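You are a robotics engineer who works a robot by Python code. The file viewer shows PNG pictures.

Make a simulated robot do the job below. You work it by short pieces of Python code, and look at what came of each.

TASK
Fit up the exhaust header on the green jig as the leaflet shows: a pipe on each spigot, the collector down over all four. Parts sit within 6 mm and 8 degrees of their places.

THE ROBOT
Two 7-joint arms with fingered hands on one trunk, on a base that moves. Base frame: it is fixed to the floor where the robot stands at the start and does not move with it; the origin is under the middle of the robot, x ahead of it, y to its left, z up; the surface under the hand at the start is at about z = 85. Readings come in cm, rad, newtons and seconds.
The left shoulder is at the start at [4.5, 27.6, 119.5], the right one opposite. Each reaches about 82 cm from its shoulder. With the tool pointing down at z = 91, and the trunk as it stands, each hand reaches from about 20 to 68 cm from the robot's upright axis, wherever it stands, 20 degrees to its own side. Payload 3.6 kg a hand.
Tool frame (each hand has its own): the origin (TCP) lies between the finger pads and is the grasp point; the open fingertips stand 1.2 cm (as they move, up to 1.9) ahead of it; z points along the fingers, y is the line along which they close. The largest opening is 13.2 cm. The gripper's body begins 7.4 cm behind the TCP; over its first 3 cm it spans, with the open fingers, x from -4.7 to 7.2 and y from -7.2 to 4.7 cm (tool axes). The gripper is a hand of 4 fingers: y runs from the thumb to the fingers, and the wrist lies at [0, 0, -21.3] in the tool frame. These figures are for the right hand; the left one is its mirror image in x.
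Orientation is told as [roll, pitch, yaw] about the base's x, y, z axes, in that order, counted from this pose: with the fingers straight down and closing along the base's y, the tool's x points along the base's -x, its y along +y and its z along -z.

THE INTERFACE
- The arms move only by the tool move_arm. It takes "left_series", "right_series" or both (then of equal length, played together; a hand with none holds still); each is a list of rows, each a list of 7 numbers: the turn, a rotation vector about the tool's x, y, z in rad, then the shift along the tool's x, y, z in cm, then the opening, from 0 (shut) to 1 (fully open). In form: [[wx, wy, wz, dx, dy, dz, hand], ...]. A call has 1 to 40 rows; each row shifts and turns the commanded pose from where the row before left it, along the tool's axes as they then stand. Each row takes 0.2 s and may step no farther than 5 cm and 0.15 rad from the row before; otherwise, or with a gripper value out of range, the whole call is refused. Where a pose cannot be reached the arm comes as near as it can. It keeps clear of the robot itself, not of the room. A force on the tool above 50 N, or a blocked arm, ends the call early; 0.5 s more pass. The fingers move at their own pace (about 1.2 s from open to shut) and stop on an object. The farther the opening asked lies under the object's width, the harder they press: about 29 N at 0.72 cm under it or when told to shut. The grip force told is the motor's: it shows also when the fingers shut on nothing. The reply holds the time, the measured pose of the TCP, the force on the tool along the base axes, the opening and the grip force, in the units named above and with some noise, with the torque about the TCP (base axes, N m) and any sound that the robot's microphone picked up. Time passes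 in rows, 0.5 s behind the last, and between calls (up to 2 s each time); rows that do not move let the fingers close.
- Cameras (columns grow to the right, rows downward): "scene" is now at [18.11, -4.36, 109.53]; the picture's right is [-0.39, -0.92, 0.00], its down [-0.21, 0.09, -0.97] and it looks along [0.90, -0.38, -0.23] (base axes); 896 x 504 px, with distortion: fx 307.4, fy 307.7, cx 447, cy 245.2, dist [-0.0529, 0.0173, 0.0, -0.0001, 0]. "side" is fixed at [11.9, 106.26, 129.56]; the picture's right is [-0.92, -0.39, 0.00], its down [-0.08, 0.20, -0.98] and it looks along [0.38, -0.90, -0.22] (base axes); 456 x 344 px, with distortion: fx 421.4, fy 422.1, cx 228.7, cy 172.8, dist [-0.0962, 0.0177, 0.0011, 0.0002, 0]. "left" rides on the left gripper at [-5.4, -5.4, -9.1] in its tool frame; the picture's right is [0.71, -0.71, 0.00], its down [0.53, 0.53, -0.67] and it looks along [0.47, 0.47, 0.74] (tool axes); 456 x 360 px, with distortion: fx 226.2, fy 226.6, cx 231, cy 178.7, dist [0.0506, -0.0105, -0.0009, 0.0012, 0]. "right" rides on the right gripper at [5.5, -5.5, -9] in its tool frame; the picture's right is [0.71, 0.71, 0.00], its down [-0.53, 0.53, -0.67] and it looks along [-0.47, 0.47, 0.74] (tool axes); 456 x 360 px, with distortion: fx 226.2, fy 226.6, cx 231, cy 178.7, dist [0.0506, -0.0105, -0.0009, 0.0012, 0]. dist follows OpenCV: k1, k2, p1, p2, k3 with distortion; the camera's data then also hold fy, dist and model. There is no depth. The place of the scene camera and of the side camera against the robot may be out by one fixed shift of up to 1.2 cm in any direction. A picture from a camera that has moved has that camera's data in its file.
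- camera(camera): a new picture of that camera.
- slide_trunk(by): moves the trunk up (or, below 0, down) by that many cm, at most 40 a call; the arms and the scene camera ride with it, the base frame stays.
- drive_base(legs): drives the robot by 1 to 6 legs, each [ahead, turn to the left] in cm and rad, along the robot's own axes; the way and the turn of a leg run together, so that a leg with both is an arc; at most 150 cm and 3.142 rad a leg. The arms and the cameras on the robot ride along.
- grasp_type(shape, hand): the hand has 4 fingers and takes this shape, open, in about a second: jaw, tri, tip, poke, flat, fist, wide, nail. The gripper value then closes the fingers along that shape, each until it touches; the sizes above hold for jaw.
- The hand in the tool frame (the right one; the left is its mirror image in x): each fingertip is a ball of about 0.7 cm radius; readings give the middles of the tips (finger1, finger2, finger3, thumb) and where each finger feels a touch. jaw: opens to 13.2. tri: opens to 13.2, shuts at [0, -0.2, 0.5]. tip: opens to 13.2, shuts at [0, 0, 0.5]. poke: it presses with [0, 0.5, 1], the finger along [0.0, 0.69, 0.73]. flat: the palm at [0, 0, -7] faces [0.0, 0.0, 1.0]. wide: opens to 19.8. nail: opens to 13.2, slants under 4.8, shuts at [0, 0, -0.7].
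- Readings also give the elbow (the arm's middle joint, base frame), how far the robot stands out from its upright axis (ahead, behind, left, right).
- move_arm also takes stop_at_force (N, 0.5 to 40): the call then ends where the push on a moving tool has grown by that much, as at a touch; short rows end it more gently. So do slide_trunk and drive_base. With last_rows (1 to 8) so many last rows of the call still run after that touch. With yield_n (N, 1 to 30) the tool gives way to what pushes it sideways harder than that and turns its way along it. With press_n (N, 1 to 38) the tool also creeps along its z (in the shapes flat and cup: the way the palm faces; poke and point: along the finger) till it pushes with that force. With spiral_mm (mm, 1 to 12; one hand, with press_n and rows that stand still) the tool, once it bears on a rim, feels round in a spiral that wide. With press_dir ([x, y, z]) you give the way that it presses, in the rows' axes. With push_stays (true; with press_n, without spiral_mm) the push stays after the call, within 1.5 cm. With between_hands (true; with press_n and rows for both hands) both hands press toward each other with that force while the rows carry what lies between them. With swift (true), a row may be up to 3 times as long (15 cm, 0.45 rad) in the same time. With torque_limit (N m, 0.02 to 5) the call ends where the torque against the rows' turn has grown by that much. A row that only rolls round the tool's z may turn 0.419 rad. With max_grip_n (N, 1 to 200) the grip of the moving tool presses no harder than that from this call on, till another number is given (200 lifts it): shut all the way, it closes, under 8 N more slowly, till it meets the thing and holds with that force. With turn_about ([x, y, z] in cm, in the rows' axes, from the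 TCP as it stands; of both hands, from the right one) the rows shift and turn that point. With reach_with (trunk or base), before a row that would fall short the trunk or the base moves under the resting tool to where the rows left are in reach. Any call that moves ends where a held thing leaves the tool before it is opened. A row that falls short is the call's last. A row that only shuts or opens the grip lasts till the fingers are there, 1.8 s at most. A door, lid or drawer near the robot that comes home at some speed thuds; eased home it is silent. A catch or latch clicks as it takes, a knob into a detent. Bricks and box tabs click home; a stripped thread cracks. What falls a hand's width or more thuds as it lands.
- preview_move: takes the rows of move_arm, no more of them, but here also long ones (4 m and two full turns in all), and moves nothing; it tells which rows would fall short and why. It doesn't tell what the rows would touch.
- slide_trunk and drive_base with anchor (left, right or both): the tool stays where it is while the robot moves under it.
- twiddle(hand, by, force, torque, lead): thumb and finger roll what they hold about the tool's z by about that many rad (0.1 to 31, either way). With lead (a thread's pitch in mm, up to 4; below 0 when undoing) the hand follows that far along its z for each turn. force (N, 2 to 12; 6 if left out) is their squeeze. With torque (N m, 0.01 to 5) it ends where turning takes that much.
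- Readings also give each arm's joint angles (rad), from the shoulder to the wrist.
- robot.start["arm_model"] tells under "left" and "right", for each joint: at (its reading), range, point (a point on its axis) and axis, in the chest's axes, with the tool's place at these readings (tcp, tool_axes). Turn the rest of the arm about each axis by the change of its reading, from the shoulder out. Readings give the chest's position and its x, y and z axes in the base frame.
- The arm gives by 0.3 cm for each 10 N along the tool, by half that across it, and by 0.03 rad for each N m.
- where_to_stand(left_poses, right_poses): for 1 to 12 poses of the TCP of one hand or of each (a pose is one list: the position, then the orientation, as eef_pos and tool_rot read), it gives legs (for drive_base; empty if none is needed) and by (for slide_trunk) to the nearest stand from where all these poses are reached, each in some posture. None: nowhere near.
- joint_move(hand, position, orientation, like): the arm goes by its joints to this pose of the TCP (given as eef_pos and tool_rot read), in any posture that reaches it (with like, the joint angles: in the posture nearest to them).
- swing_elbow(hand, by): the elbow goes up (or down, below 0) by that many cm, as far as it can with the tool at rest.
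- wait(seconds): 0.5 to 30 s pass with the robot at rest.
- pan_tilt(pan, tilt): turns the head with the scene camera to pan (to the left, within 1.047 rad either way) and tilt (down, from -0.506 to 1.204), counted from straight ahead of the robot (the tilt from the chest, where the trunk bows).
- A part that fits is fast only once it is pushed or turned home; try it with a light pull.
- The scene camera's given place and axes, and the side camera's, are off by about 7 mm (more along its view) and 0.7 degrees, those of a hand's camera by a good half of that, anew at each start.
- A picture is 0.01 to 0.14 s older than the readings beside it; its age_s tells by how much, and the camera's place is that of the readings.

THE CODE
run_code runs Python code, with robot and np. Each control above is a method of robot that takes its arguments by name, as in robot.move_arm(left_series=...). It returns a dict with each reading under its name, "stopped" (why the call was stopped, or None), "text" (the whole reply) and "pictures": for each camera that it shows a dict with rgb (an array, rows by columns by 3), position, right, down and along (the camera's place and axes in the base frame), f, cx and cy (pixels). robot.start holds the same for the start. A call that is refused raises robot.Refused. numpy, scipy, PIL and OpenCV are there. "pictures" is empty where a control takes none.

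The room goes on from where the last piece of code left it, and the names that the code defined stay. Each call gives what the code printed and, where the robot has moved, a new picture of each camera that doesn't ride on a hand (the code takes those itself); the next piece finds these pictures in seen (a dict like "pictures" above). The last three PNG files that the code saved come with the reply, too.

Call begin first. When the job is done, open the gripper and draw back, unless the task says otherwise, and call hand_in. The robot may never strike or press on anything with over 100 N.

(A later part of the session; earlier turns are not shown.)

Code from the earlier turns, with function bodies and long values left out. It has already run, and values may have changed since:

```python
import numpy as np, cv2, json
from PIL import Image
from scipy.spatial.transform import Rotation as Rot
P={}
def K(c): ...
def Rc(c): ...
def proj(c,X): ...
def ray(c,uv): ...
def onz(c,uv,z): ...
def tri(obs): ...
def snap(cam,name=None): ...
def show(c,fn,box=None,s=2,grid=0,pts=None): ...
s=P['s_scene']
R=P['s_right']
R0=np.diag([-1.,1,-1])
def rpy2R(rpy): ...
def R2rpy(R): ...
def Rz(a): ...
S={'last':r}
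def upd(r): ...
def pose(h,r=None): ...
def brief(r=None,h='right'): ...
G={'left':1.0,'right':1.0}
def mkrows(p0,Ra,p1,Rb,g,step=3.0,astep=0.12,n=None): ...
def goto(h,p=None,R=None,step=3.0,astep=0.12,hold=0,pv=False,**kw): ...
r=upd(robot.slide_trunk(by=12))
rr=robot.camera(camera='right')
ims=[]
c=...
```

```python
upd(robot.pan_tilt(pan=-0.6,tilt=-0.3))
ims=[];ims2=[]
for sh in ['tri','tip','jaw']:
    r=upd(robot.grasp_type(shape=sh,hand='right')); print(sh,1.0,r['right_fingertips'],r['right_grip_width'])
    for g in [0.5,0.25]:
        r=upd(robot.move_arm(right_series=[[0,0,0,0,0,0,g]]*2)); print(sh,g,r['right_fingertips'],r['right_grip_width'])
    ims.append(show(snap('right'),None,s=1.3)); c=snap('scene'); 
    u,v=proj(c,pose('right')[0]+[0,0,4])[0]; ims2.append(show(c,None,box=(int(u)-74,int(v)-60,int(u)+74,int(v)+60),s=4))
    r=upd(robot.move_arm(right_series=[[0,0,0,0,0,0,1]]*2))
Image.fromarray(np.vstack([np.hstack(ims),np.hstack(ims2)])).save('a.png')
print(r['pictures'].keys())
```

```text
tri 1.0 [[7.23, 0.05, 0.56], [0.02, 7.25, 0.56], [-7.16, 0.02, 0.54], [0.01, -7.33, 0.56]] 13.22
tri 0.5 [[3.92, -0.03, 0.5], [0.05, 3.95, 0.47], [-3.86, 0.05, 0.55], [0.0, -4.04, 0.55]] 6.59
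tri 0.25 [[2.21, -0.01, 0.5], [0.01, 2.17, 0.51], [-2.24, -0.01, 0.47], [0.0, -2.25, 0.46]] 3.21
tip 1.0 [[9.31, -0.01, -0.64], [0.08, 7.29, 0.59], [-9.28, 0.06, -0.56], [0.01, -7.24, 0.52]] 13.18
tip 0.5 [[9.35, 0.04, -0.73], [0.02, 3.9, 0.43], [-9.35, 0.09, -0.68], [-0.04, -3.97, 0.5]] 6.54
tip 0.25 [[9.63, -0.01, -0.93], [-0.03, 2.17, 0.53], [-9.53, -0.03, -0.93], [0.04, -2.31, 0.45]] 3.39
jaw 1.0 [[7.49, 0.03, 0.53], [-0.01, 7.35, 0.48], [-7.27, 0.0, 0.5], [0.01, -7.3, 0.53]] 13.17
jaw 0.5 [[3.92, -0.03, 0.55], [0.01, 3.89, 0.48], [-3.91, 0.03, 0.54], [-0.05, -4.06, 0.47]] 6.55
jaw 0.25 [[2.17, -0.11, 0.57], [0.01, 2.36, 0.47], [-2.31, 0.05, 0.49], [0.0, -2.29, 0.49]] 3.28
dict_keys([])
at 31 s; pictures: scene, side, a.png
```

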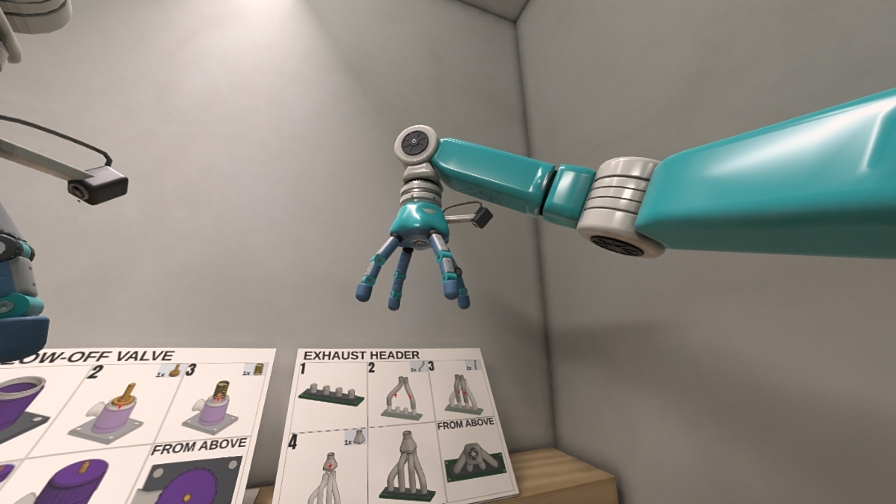

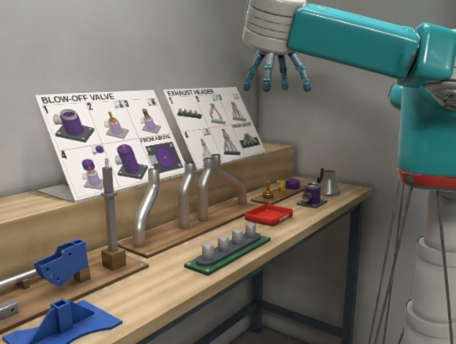

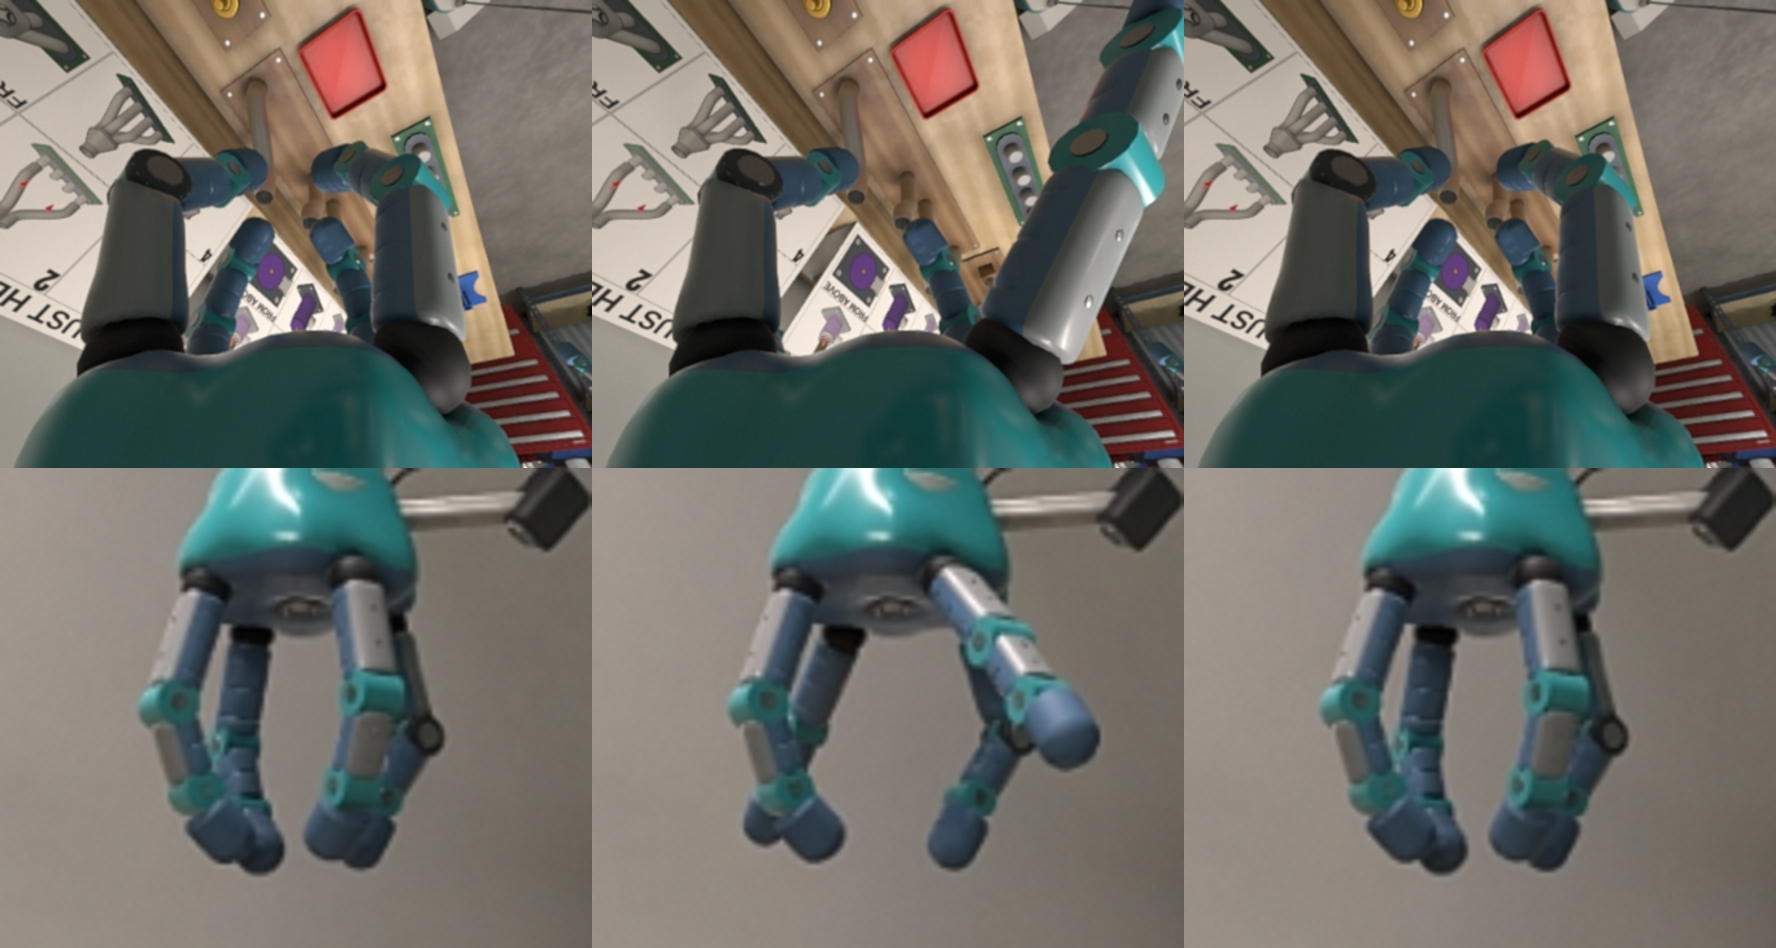

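```python
G['right']=0.15;G['left']=0.15
r=goto('right',[40,-24,128],rpy2R([0,0,0]));brief(r)
r=goto('left',[36,28,127],rpy2R([0,0,0]));brief(r,'left')
TH=-0.23
W=np.array([np.cos(TH),np.sin(TH),0]);U=np.array([-np.sin(TH),np.cos(TH),0]);Z=np.array([0,0,1.])
def wu(w,u,z=0): return w*W+u*U+z*Z
def towu(p): p=np.array(p,float); return np.stack([p@W,p@U,p@Z],-1)
x,y,hd=r['robot x, y, heading']
t=wu(2,40); d=t[:2]-[x,y]; a=np.arctan2(d[1],d[0]); print(t,a,np.linalg.norm(d))
upd(robot.pan_tilt(pan=0,tilt=0.7))
r=upd(robot.drive_base(legs=[[0,float(a-hd)],[float(np.linalg.norm(d)),0],[0,float(TH-a)]]))
print(r['text'])
```

```text
t 32.9 right pos [ 39.8  -24.22 127.9 ] rot [-0.002  0.001 -0.003] F [-0.1 -0.2  0.6] M [ 0.04 -0.01 -0.04] w 5.56 gf 0.1 stopped None
   > right joints allow a turn about the tool's z of: [3.665, -2.618]
t 35.5 left pos [ 35.73  28.22 127.04] rot [0.001 0.002 0.001] F [-0.7 -0.4 -1. ] M [-0.01  0.02 -0.01] w 2.08 gf 0.1 stopped None
   > left joints allow a turn about the tool's z of: [2.618, -3.491]
[11.066 38.491  0.   ] 1.2923475292789977 40.188648308654116
time: 47.3
left_eef_pos: [55.76, 58.81, 127.35]
left_tool_rot: [0.0, 0.002, -0.278]
left_force: [-0.3, -0.1, -0.9]
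left_moment: [-0.04, 0.03, 0.01]
left_grip_width: 2.03
left_grasp_force: 0.1
left_shape: jaw
left_fingertips: [[-1.79, 0.04, 0.51], [-0.03, 1.64, 0.49], [1.7, -0.06, 0.51], [0.02, -1.67, 0.54]]
left_joint angles: [1.625, 1.375, -1.045, 2.056, -1.108, 1.789, -0.452]
left_elbow: [48.28, 85.8, 141.21]
right_eef_pos: [45.28, 7.58, 128.05]
right_tool_rot: [0.002, -0.002, -0.273]
right_force: [0.0, 0.5, -0.2]
right_moment: [-0.02, -0.02, -0.01]
right_grip_width: 2.04
right_grasp_force: 0.0
right_shape: jaw
right_fingertips: [[1.6, 0.04, 0.49], [-0.04, 1.69, 0.54], [-1.65, 0.02, 0.56], [0.0, -1.67, 0.51]]
right_joint angles: [1.733, 1.21, -1.168, 1.888, 1.998, -1.765, -0.457]
right_elbow: [24.67, -11.42, 143.07]
trunk travel left (down, up): [-56.8, 10.8]
robot x, y, heading: [13.7, 41.7, -0.279]
stands out: [45.0, 26.0, 58.4, 54.6]
chest position: [13.89, 41.6, 129.11]
chest axes: [[0.962, -0.2732, -0.0039], [0.2732, 0.962, -0.0002], [0.0038, -0.0009, 1.0]]
head pan, tilt: [0.0, 0.7]
at 47 s; pictures: scene, side
```

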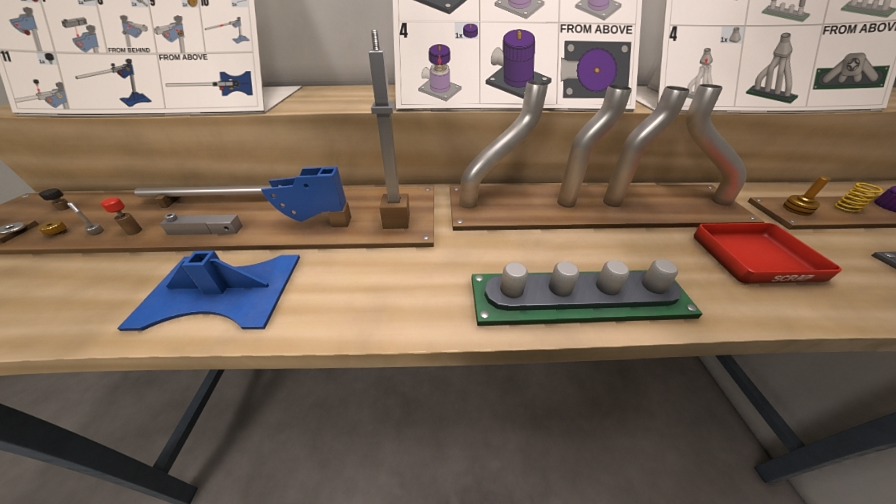

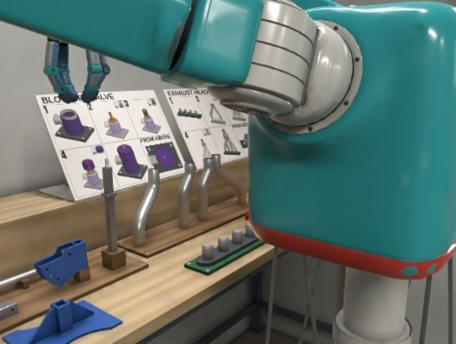

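```python
c=P['h2']=seen['scene']
print(towu([13.7,41.7,0]))
for n,a,b,d in [('screwFR',(427.5,312),(430,390),(688,311)),('screwBR',(442,282.5),(443,357),None),('sp4',(404,259),(409,345),(664,268)),('sp1',(266,242),(288,321),(516,270))]:
    X,e=tri([(P['h0'],a),(P['h1'],b)]); print(n,X,towu(X),e, proj(c,X))
    if d: 
        X,e=tri([(P['h0'],a),(P['h1'],b),(c,d)]); print('  ',X,towu(X),e)
r=upd(robot.drive_base(legs=[[0,-0.25],[9,0],[0,0.30]]))
print(r['robot x, y, heading'],towu([*r['robot x, y, heading'][:2],0]),r['stopped'])
upd(robot.pan_tilt(pan=-0.4,tilt=0.65));
```

```text
[ 3.833 43.725  0.   ]
screwFR [44.743  2.097 86.613] [43.087 12.243 86.613] [array([-0.2,  0. ]), array([ 0.2, -0. ])] [[686.991 309.516]]
   [44.616  2.106 86.662] [42.961 12.222 86.662] [array([-0.4,  0.4]), array([0.1, 0.6]), array([-0. , -0.9])]
screwBR [49.647  0.59  87.141] [48.205 11.893 87.141] [array([ 0.2, -0. ]), array([-0.2,  0. ])] [[667.522 276.434]]
sp4 [47.334  4.648 91.559] [45.027 15.317 91.559] [array([-0.7,  0. ]), array([ 0.6, -0.1])] [[673.303 270.706]]
   [48.221  4.779 90.999] [45.862 15.646 90.999] [array([-0.6,  0.7]), array([ 0.6, -1.8]), array([0.4, 1.2])]
sp1 [51.856 22.031 91.412] [45.468 33.273 91.412] [array([-0.4,  0.1]), array([ 0.3, -0.1])] [[521.246 274.658]]
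   [52.485 22.346 91.191] [46.009 33.723 91.191] [array([ 0.3, -0.5]), array([ 0.5, -1.8]), array([0. , 2.8])]
[21.54, 36.22, -0.233] [12.715 40.177  0.   ] None
at 52 s; pictures: scene, side
```

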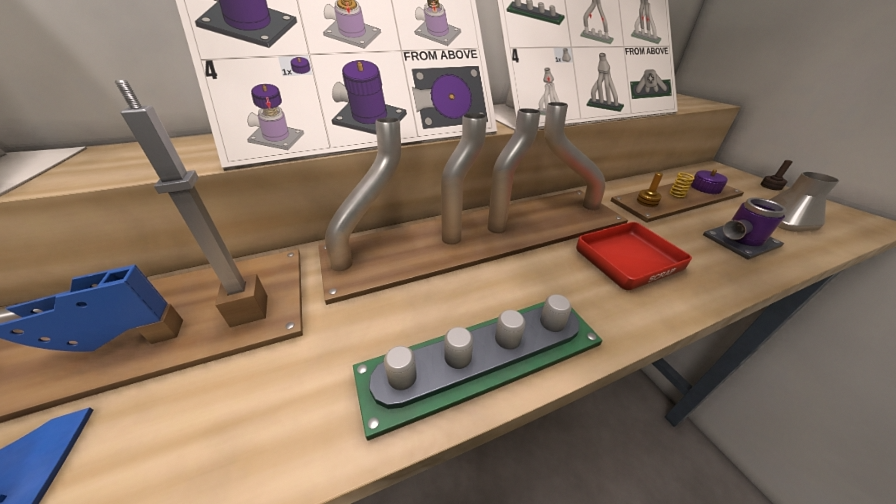

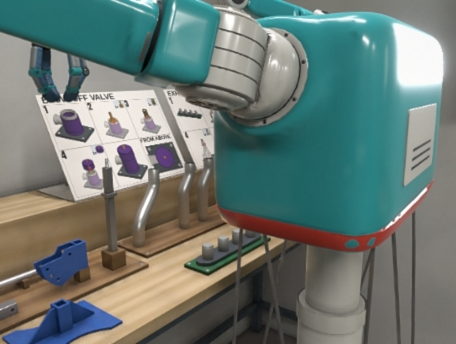

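```python
P['h3']=seen['scene']
def Ryaw(psi): return rpy2R([0,0,TH+psi])
def hsnap(h,name):
    c=snap(h,name); p,R=pose(h); c['tcp']=p;c['R']=R;c['cam']=h
    return c
r=goto('right',wu(46,18,116),Ryaw(0));brief(r)
ims=[]
for i,(w_,u_,z_,psi) in enumerate([(46,22,106,0),(46,24,104,-0.8),(48,26,104,-1.6),(49,27,106,-2.4),(46,22,106,0.8),(48,22,106,1.6),(50,24,104,2.2)]):
    if i==4: goto('right',wu(46,22,106),Ryaw(-0.8))
    r=goto('right',wu(w_,u_,z_),Ryaw(psi),hold=2)
    print(towu(r['right_eef_pos']),r['right_tool_rot'],r['right_joint angles'],r['chest position'])
    ims.append(hsnap('right',f'rj{i}')['rgb'])
ims.append(ims[0]*0)
Image.fromarray(np.vstack([np.hstack(ims[:4]),np.hstack(ims[4:])])).save('a.png')
```

```text
t 53.7 right pos [ 48.8    7.26 116.05] rot [ 0.002 -0.001 -0.226] F [ 0.1 -0.4 -0.1] M [-0.03  0.05 -0.02] w 2.04 gf 0.2 stopped None
   > right joints allow a turn about the tool's z of: [3.142, -2.793]
[ 46.157  21.663 105.76 ] [0.002, -0.002, -0.236] [1.375, 1.026, -1.388, 2.255, 1.504, -1.403, -0.052] [21.51, 36.34, 129.29]
[ 45.984  23.892 104.07 ] [-0.005, -0.003, -1.031] [1.361, 0.93, -1.4, 2.22, 1.463, -1.414, 0.798] [21.5, 36.38, 129.08]
[ 48.217  25.935 104.08 ] [-0.004, 0.002, -1.829] [1.377, 0.857, -1.391, 2.112, 1.477, -1.417, 1.564] [21.54, 36.39, 129.08]
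[ 48.799  27.089 106.16 ] [-0.002, 0.0, -2.629] [1.391, 0.826, -1.332, 2.079, 1.515, -1.477, 2.358] [21.51, 36.38, 129.08]
[ 45.996  22.088 105.79 ] [0.007, 0.001, 0.569] [1.379, 1.016, -1.388, 2.255, 1.513, -1.401, -0.85] [21.44, 36.33, 129.38]
[ 47.898  21.989 106.19 ] [0.0, 0.005, 1.371] [1.393, 1.005, -1.386, 2.189, 1.527, -1.41, -1.707] [21.44, 36.33, 129.38]
[ 49.94   23.884 103.85 ] [-0.002, 0.003, 1.97] [1.386, 0.916, -1.422, 2.08, 1.489, -1.382, -2.325] [21.67, 36.22, 129.15]
at 72 s; pictures: scene, side, a.png
```

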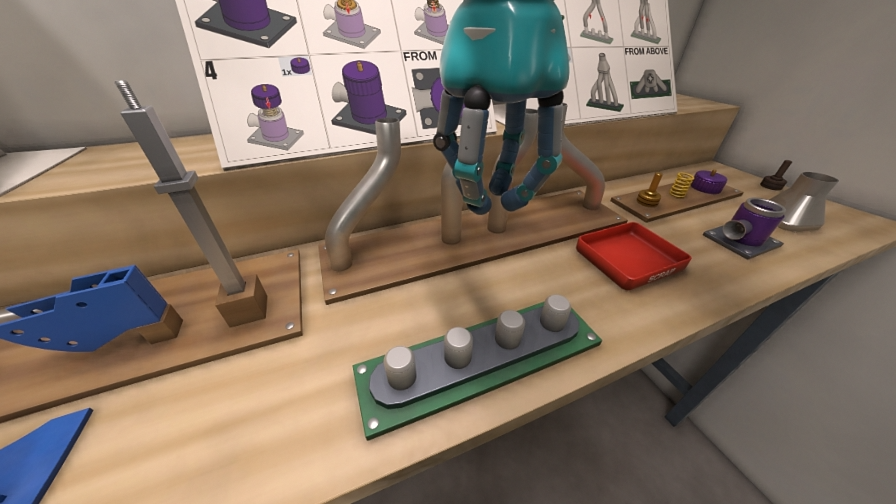

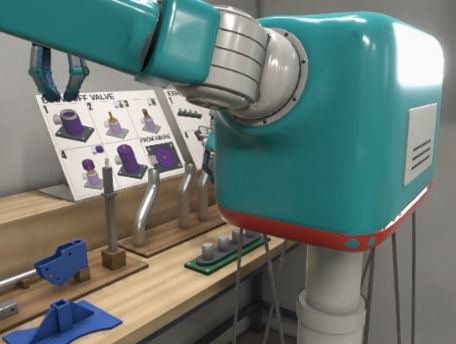

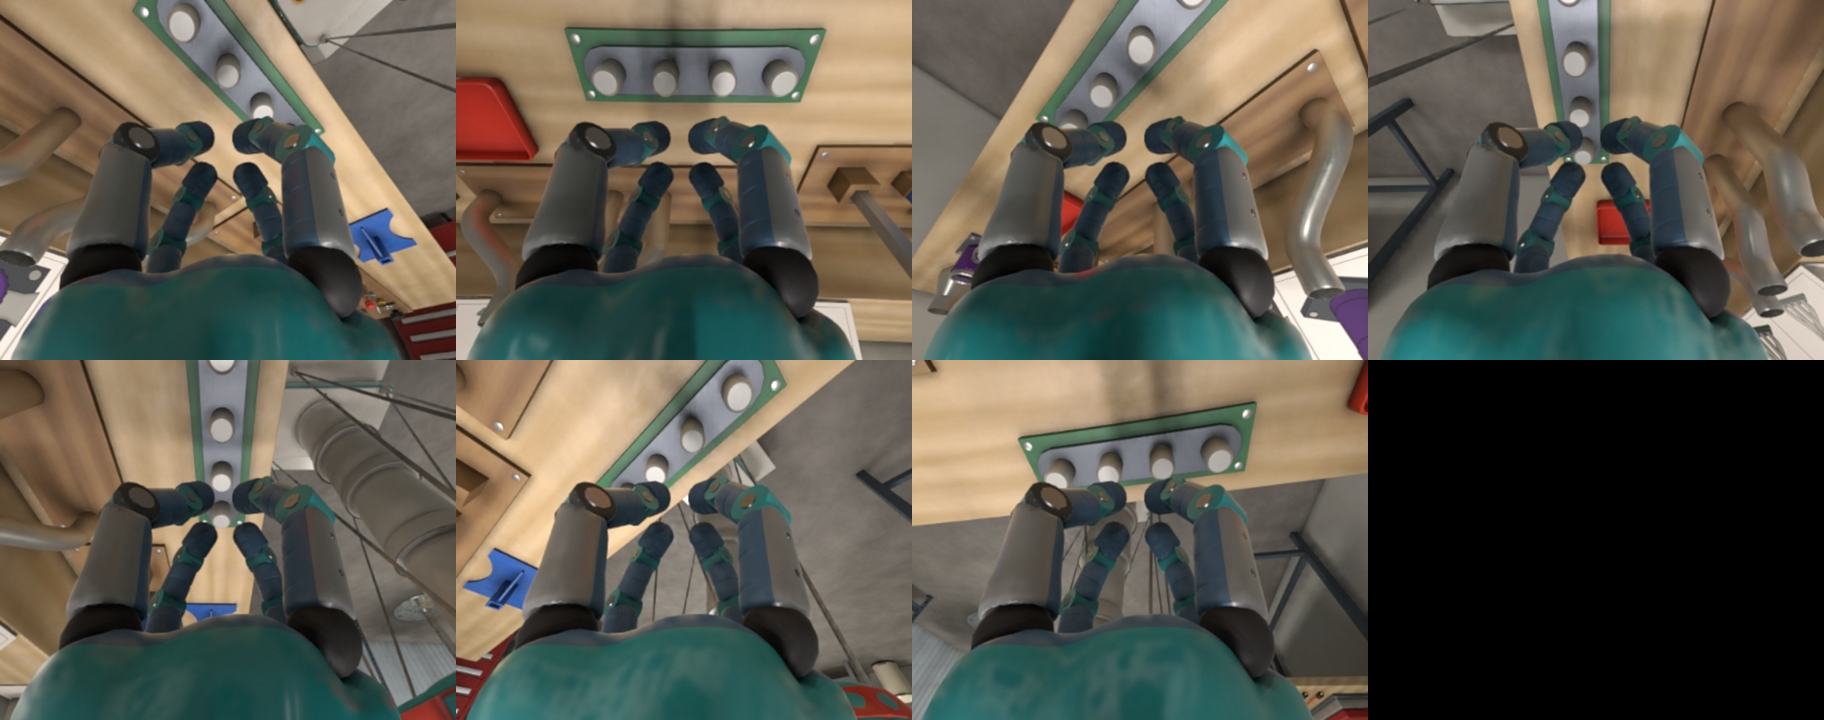

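```python
h0,h1,h2,h3=P['h0'],P['h1'],P['h2'],P['h3']
for n,obs in [('p1top',[(h0,(388,108)),(h1,(393,180)),(h2,(537,83)),(h3,(388,119))]),
 ('p2top',[(h0,(444,107)),(h1,(444,186)),(h2,(618,88)),(h3,(475,115))]),
 ('p3top',[(h0,(501,107)),(h1,(497,189)),(h2,(677,89)),(h3,(529,111))]),
 ('p4top',[(h0,(557,111)),(h1,(546,189)),(h2,(711,87)),(h3,(557,104))]),
 ('post',[(h0,(229,59)),(h1,(249,142)),(h2,(375,31)),(h3,(122,82))]),
 ('leafBL',[(h0,(304,134)),(h1,(313,193)),(h2,(396,108)),(h3,(223,165))]),
 ('leaf2BL',[(h0,(532,140)),(h1,(526,208)),(h2,(660,110)),(h3,(516,124))]),
 ('leafTR',[(P['s_scene'],(358,94)),(h1,(519,61))]),
 ('leaf2TL',[(P['s_scene'],(378,94)),(h1,(540,59))]),
 ]:
    X,e=tri(obs); print(n,towu(X),np.abs(e).max())
for i in range(7):
    c=P[f'rj{i}']; print(c['R'].T@(c['position']-c['tcp']),c['R'].T@c['along'],c['R'].T@c['right'],c['age_s'])
show(P['rj1'],'a.png',box=(90,10,390,130),s=6,grid=20)
show(h3,'b.png',box=(340,280,620,450),s=6,grid=20)
```

```text
p1top [ 71.211  27.046 105.545] 2.3
p2top [ 67.405  16.285 105.871] 2.2
p3top [ 67.243   7.596 105.86 ] 1.2
p4top [ 70.791  -0.477 105.404] 1.8
post [ 62.43   48.991 112.95 ] 4.5
leafBL [ 76.899  49.056 100.441] 4.3
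leaf2BL [ 76.519   2.419 100.413] 4.4
leafTR [ 89.043   6.547 125.752] 1.4
leaf2TL [ 90.411   2.517 126.188] 1.4
[ 5.576 -5.462 -9.072] [-0.473  0.472  0.744] [ 0.706  0.708 -0.   ] 0.031
[ 5.445 -5.522 -9.159] [-0.471  0.473  0.744] [0.71  0.705 0.001] 0.04
[ 5.576 -5.507 -9.177] [-0.473  0.475  0.742] [ 0.707  0.707 -0.002] 0.015
[ 5.472 -5.521 -8.949] [-0.473  0.474  0.743] [ 0.707  0.707 -0.001] 0.041
[ 5.556 -5.529 -9.073] [-0.471  0.472  0.745] [ 0.707  0.707 -0.001] 0.046
[ 5.522 -5.404 -9.053] [-0.472  0.475  0.743] [ 0.709  0.706 -0.001] 0.037
[ 5.475 -5.393 -9.043] [-0.472  0.473  0.744] [0.708 0.706 0.001] 0.031
at 72 s; pictures: a.png, b.png
```

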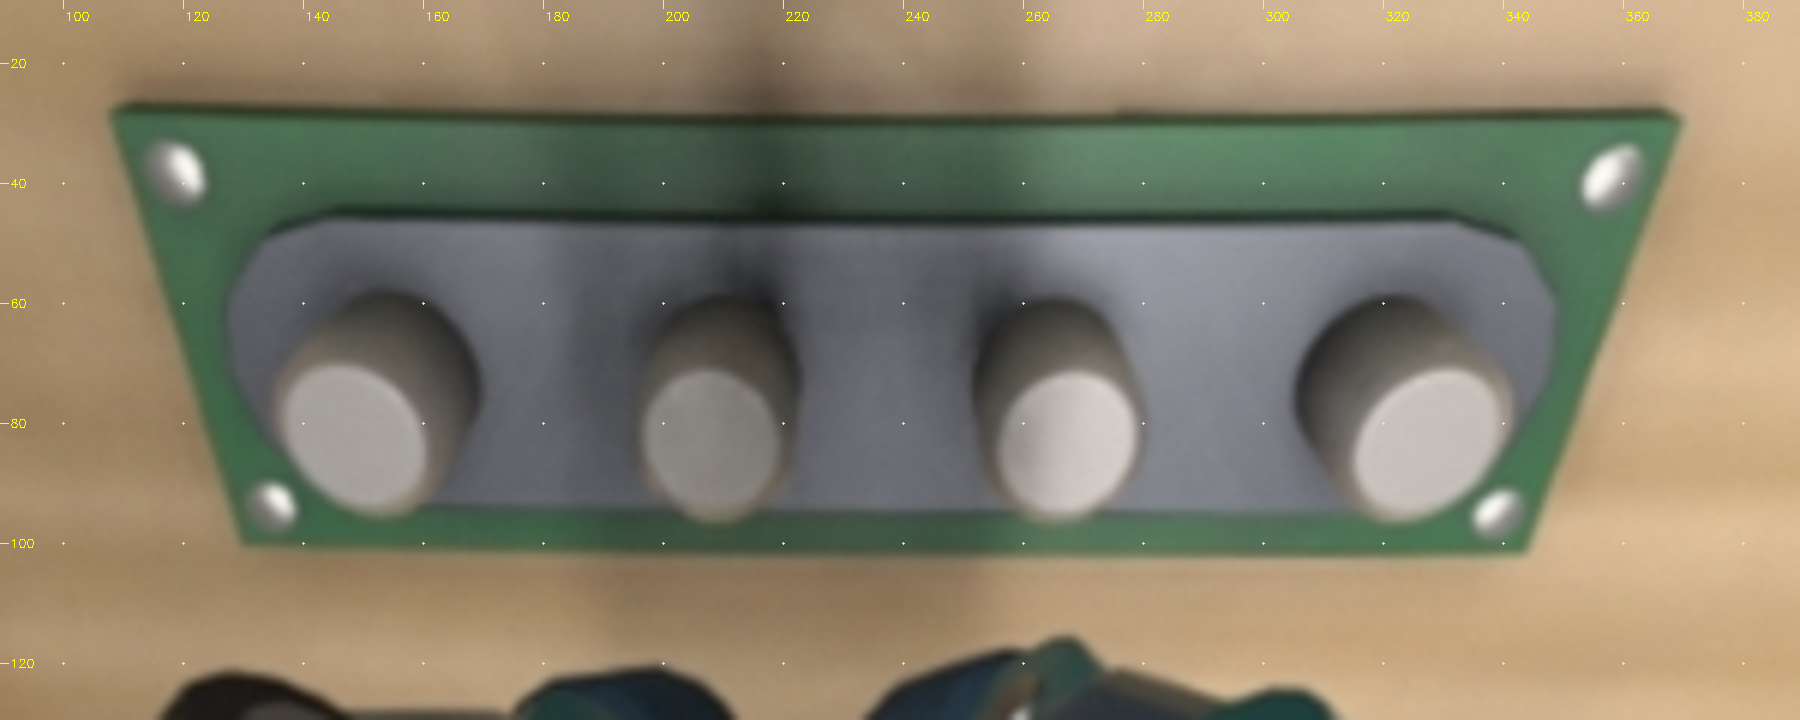

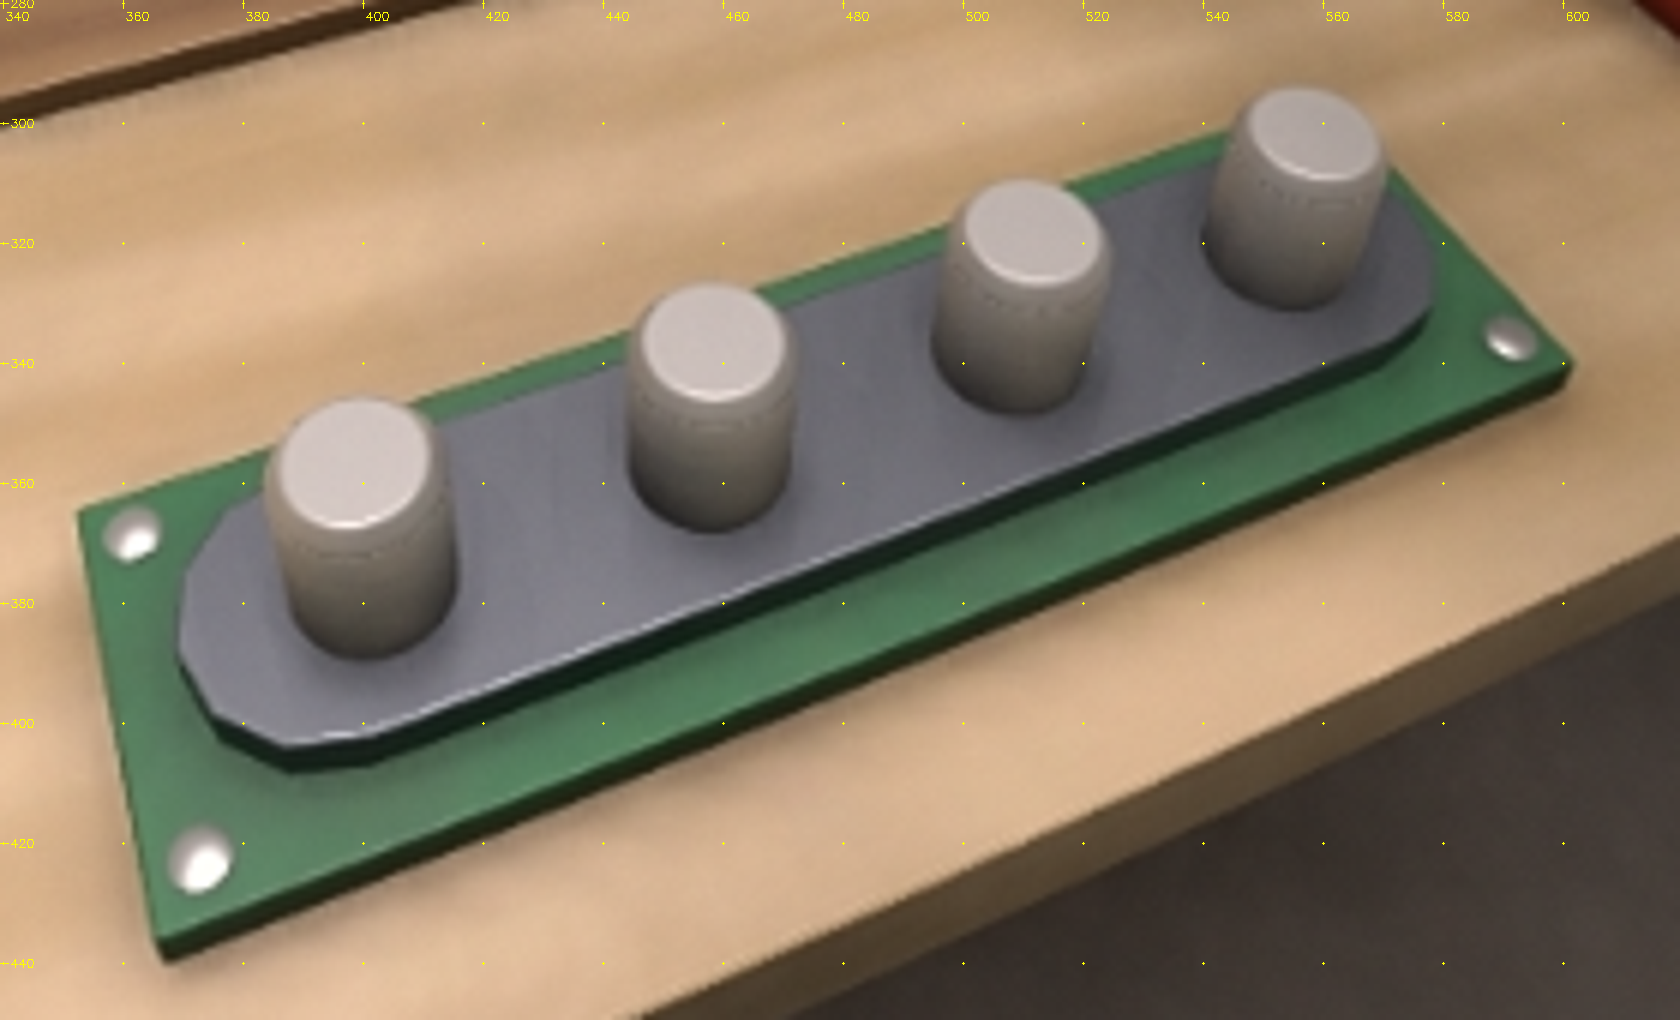

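```python
for i in range(8):
    r=upd(robot.wait(seconds=0.5)); c=hsnap('right','tmp')
    g=cv2.cvtColor(c['rgb'],cv2.COLOR_RGB2GRAY).astype(np.float32)[20:120,80:380]
    if i==0:g0=g
    print(r['time'],r['right_eef_pos'],r['right_tool_rot'],c['position'],c['along'],np.round(cv2.phaseCorrelate(g0,g,cv2.createHanningWindow(g.shape[::-1],cv2.CV_32F))[0],2),r['right_force'],r['chest position'])
```

```text
72.5 [54.06, 11.87, 103.83] [-0.002, 0.003, 1.968] [ 61.13   8.93 112.89] [-0.617  0.251 -0.746] [-0.  0.] [-0.3, -1.3, -0.8] [21.69, 36.24, 129.15]
73.0 [54.07, 11.86, 103.83] [-0.002, 0.003, 1.968] [ 61.14   8.92 112.89] [-0.617  0.251 -0.746] [-0.11  0.14] [0.1, 0.9, -0.4] [21.69, 36.23, 129.15]
73.5 [54.07, 11.86, 103.83] [-0.002, 0.003, 1.968] [ 61.14   8.92 112.89] [-0.617  0.251 -0.746] [-0.03  0.34] [-0.4, -0.1, -0.4] [21.69, 36.23, 129.15]
74.0 [54.07, 11.86, 103.83] [-0.002, 0.003, 1.968] [ 61.14   8.92 112.89] [-0.617  0.251 -0.746] [-0.05  0.29] [-0.9, 0.2, 1.4] [21.69, 36.23, 129.15]
74.6 [54.07, 11.86, 103.82] [-0.002, 0.003, 1.968] [ 61.14   8.92 112.88] [-0.617  0.251 -0.746] [-0.01  0.38] [-0.2, 0.3, -0.7] [21.69, 36.23, 129.15]
75.1 [54.07, 11.86, 103.83] [-0.002, 0.003, 1.968] [ 61.14   8.92 112.89] [-0.617  0.251 -0.746] [-0.26  0.27] [0.4, 0.0, 0.2] [21.69, 36.23, 129.15]
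75.6 [54.07, 11.86, 103.83] [-0.002, 0.003, 1.968] [ 61.14   8.92 112.89] [-0.617  0.251 -0.746] [-0.13  0.14] [-0.1, 0.4, 0.5] [21.69, 36.23, 129.15]
76.1 [54.07, 11.86, 103.83] [-0.002, 0.003, 1.968] [ 61.14   8.92 112.89] [-0.617  0.251 -0.746] [0.18 0.38] [0.1, 0.5, 0.1] [21.69, 36.23, 129.15]
at 76 s; pictures: scene, side
```

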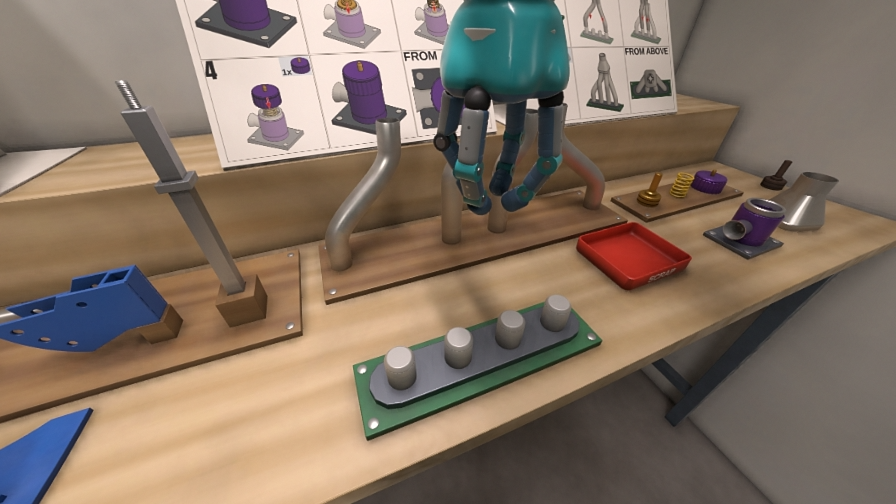

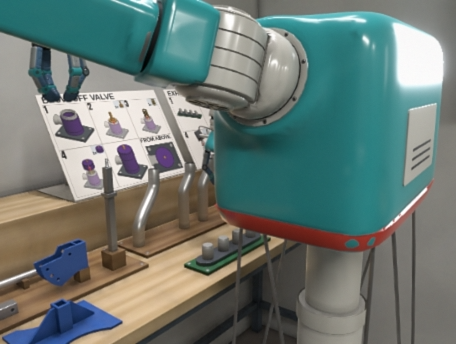

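```python
def settle(t=0.7): return upd(robot.wait(seconds=t))
def view(h,name,p,R,**kw):
    r=goto(h,p,R,**kw); r=settle(); c=hsnap(h,name)
    print(name,towu(r[h+'_eef_pos']),r[h+'_tool_rot'],r[h+'_joint angles'],c['R'].T@(c['position']-c['tcp']))
    return c
def mosaic(ims,fn,n=4):
    ims=[i['rgb'] if isinstance(i,dict) else i for i in ims]
    while len(ims)%n: ims.append(ims[0]*0)
    Image.fromarray(np.vstack([np.hstack(ims[i:i+n]) for i in range(0,len(ims),n)])).save(fn)
ims=[]
L=[(46,24,104,2.35),(46,28,108,1.5),(46,31,108,0.8),(49,28,110,0),(47,24,99,-0.8),(49,24,114,-0.8),(49,20,108,-1.6),(46,19,108,-2.4)]
for i,(w_,u_,z_,psi) in enumerate(L):
    ims.append(view('right',f'rk{i}',wu(w_,u_,z_),Ryaw(psi)))
goto('right',wu(52,22,117),Ryaw(-1.6))
L=[(69,25,116,-1.9),(69,28,116,-0.8),(70,29,116,0.3),(68,18,116,0.6),(69,14,116,-0.8),(67,12,116,-2.0),(68,3,116,-2.0),(70,1,116,-0.8),(70,-4,116,0.3),(68,8,116,0.3),(62,20,118,-0.8),(62,2,118,-0.8)]
for i,(w_,u_,z_,psi) in enumerate(L):
    ims.append(view('right',f'rr{i}',wu(w_,u_,z_),Ryaw(psi)))
mosaic(ims[:8],'a.png');mosaic(ims[8:],'b.png')
```

```text
rk0 [ 46.043  24.081 103.84 ] [0.002, -0.002, 2.123] [1.389, 0.93, -1.449, 2.22, 1.461, -1.37, -2.347] [ 5.399 -5.419 -8.962]
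rk1 [ 46.107  28.06  108.25 ] [0.0, 0.002, 1.271] [1.471, 0.831, -1.356, 2.173, 1.571, -1.456, -1.435] [ 5.663 -5.44  -8.899]
rk2 [ 45.884  30.853 108.02 ] [0.004, -0.002, 0.57] [1.503, 0.738, -1.365, 2.122, 1.578, -1.452, -0.688] [ 5.571 -5.386 -8.883]
rk3 [ 49.046  27.968 110.02 ] [0.003, 0.002, -0.227] [1.506, 0.834, -1.344, 2.07, 1.623, -1.466, -0.038] [ 5.567 -5.411 -9.075]
rk4 [46.94 23.89 99.  ] [0.001, -0.007, -1.035] [1.258, 0.878, -1.47, 2.14, 1.314, -1.354, 0.773] [ 5.496 -5.494 -9.024]
rk5 [ 49.035  24.196 114.1  ] [-0.001, 0.0, -1.027] [1.539, 0.979, -1.271, 2.114, 1.73, -1.525, 0.681] [ 5.47  -5.384 -8.905]
rk6 [ 49.057  19.847 107.75 ] [-0.001, 0.002, -1.826] [1.398, 1.082, -1.351, 2.175, 1.58, -1.424, 1.403] [ 5.531 -5.54  -9.093]
rk7 [ 45.893  19.147 108.07 ] [-0.001, 0.0, -2.639] [1.401, 1.138, -1.353, 2.295, 1.583, -1.415, 2.279] [ 5.397 -5.407 -9.095]
rr0 [ 68.978  24.47  116.13 ] [-0.001, 0.002, -2.131] [1.613, 0.644, -1.295, 1.121, 1.691, -1.632, 1.134] [ 5.415 -5.519 -9.034]
rr1 [ 69.14   28.031 116.23 ] [-0.004, 0.001, -1.034] [1.618, 0.539, -1.257, 1.04, 1.651, -1.656, 0.065] [ 5.592 -5.429 -8.823]
rr2 [ 69.893  29.07  115.83 ] [-0.003, -0.002, 0.067] [1.639, 0.494, -1.274, 0.963, 1.656, -1.648, -1.068] [ 5.494 -5.551 -9.074]
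rr3 [ 67.879  17.978 116.04 ] [0.0, -0.005, 0.378] [1.541, 0.829, -1.244, 1.278, 1.672, -1.646, -1.408] [ 5.516 -5.496 -9.028]
rr4 [ 69.248  14.016 115.95 ] [0.0, 0.002, -1.032] [1.529, 0.86, -1.257, 1.189, 1.674, -1.649, -0.119] [ 5.511 -5.641 -9.109]
rr5 [ 67.006  11.879 116.19 ] [0.001, -0.001, -2.227] [1.534, 0.977, -1.302, 1.34, 1.719, -1.614, 1.11] [ 5.354 -5.484 -8.951]
rr6 [ 67.833   3.127 116.07 ] [-0.001, -0.001, -2.227] [1.478, 1.084, -1.279, 1.23, 1.702, -1.628, 0.887] [ 5.429 -5.534 -8.97 ]
rr7 [ 70.092   0.852 115.81 ] [-0.005, 0.003, -1.037] [1.473, 1.019, -1.269, 1.031, 1.67, -1.644, -0.442] [ 5.515 -5.538 -9.146]
rr8 [ 70.006  -3.872 115.93 ] [0.001, -0.005, 0.07] [1.464, 1.063, -1.267, 0.951, 1.67, -1.651, -1.674] [ 5.506 -5.386 -9.043]
rr9 [ 67.943   8.01  116.35 ] [0.002, -0.005, 0.069] [1.508, 1.016, -1.264, 1.265, 1.698, -1.644, -1.302] [ 5.436 -5.467 -9.048]
rr10 [ 62.066  19.996 117.57 ] [-0.008, -0.002, -1.026] [1.587, 0.922, -1.279, 1.567, 1.752, -1.628, 0.206] [ 5.387 -5.463 -9.207]
rr11 [ 61.731   2.037 117.81 ] [0.001, 0.005, -1.026] [1.44, 1.292, -1.237, 1.553, 1.751, -1.628, -0.195] [ 5.489 -5.52  -9.008]
at 132 s; pictures: scene, side, a.png, b.png
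```

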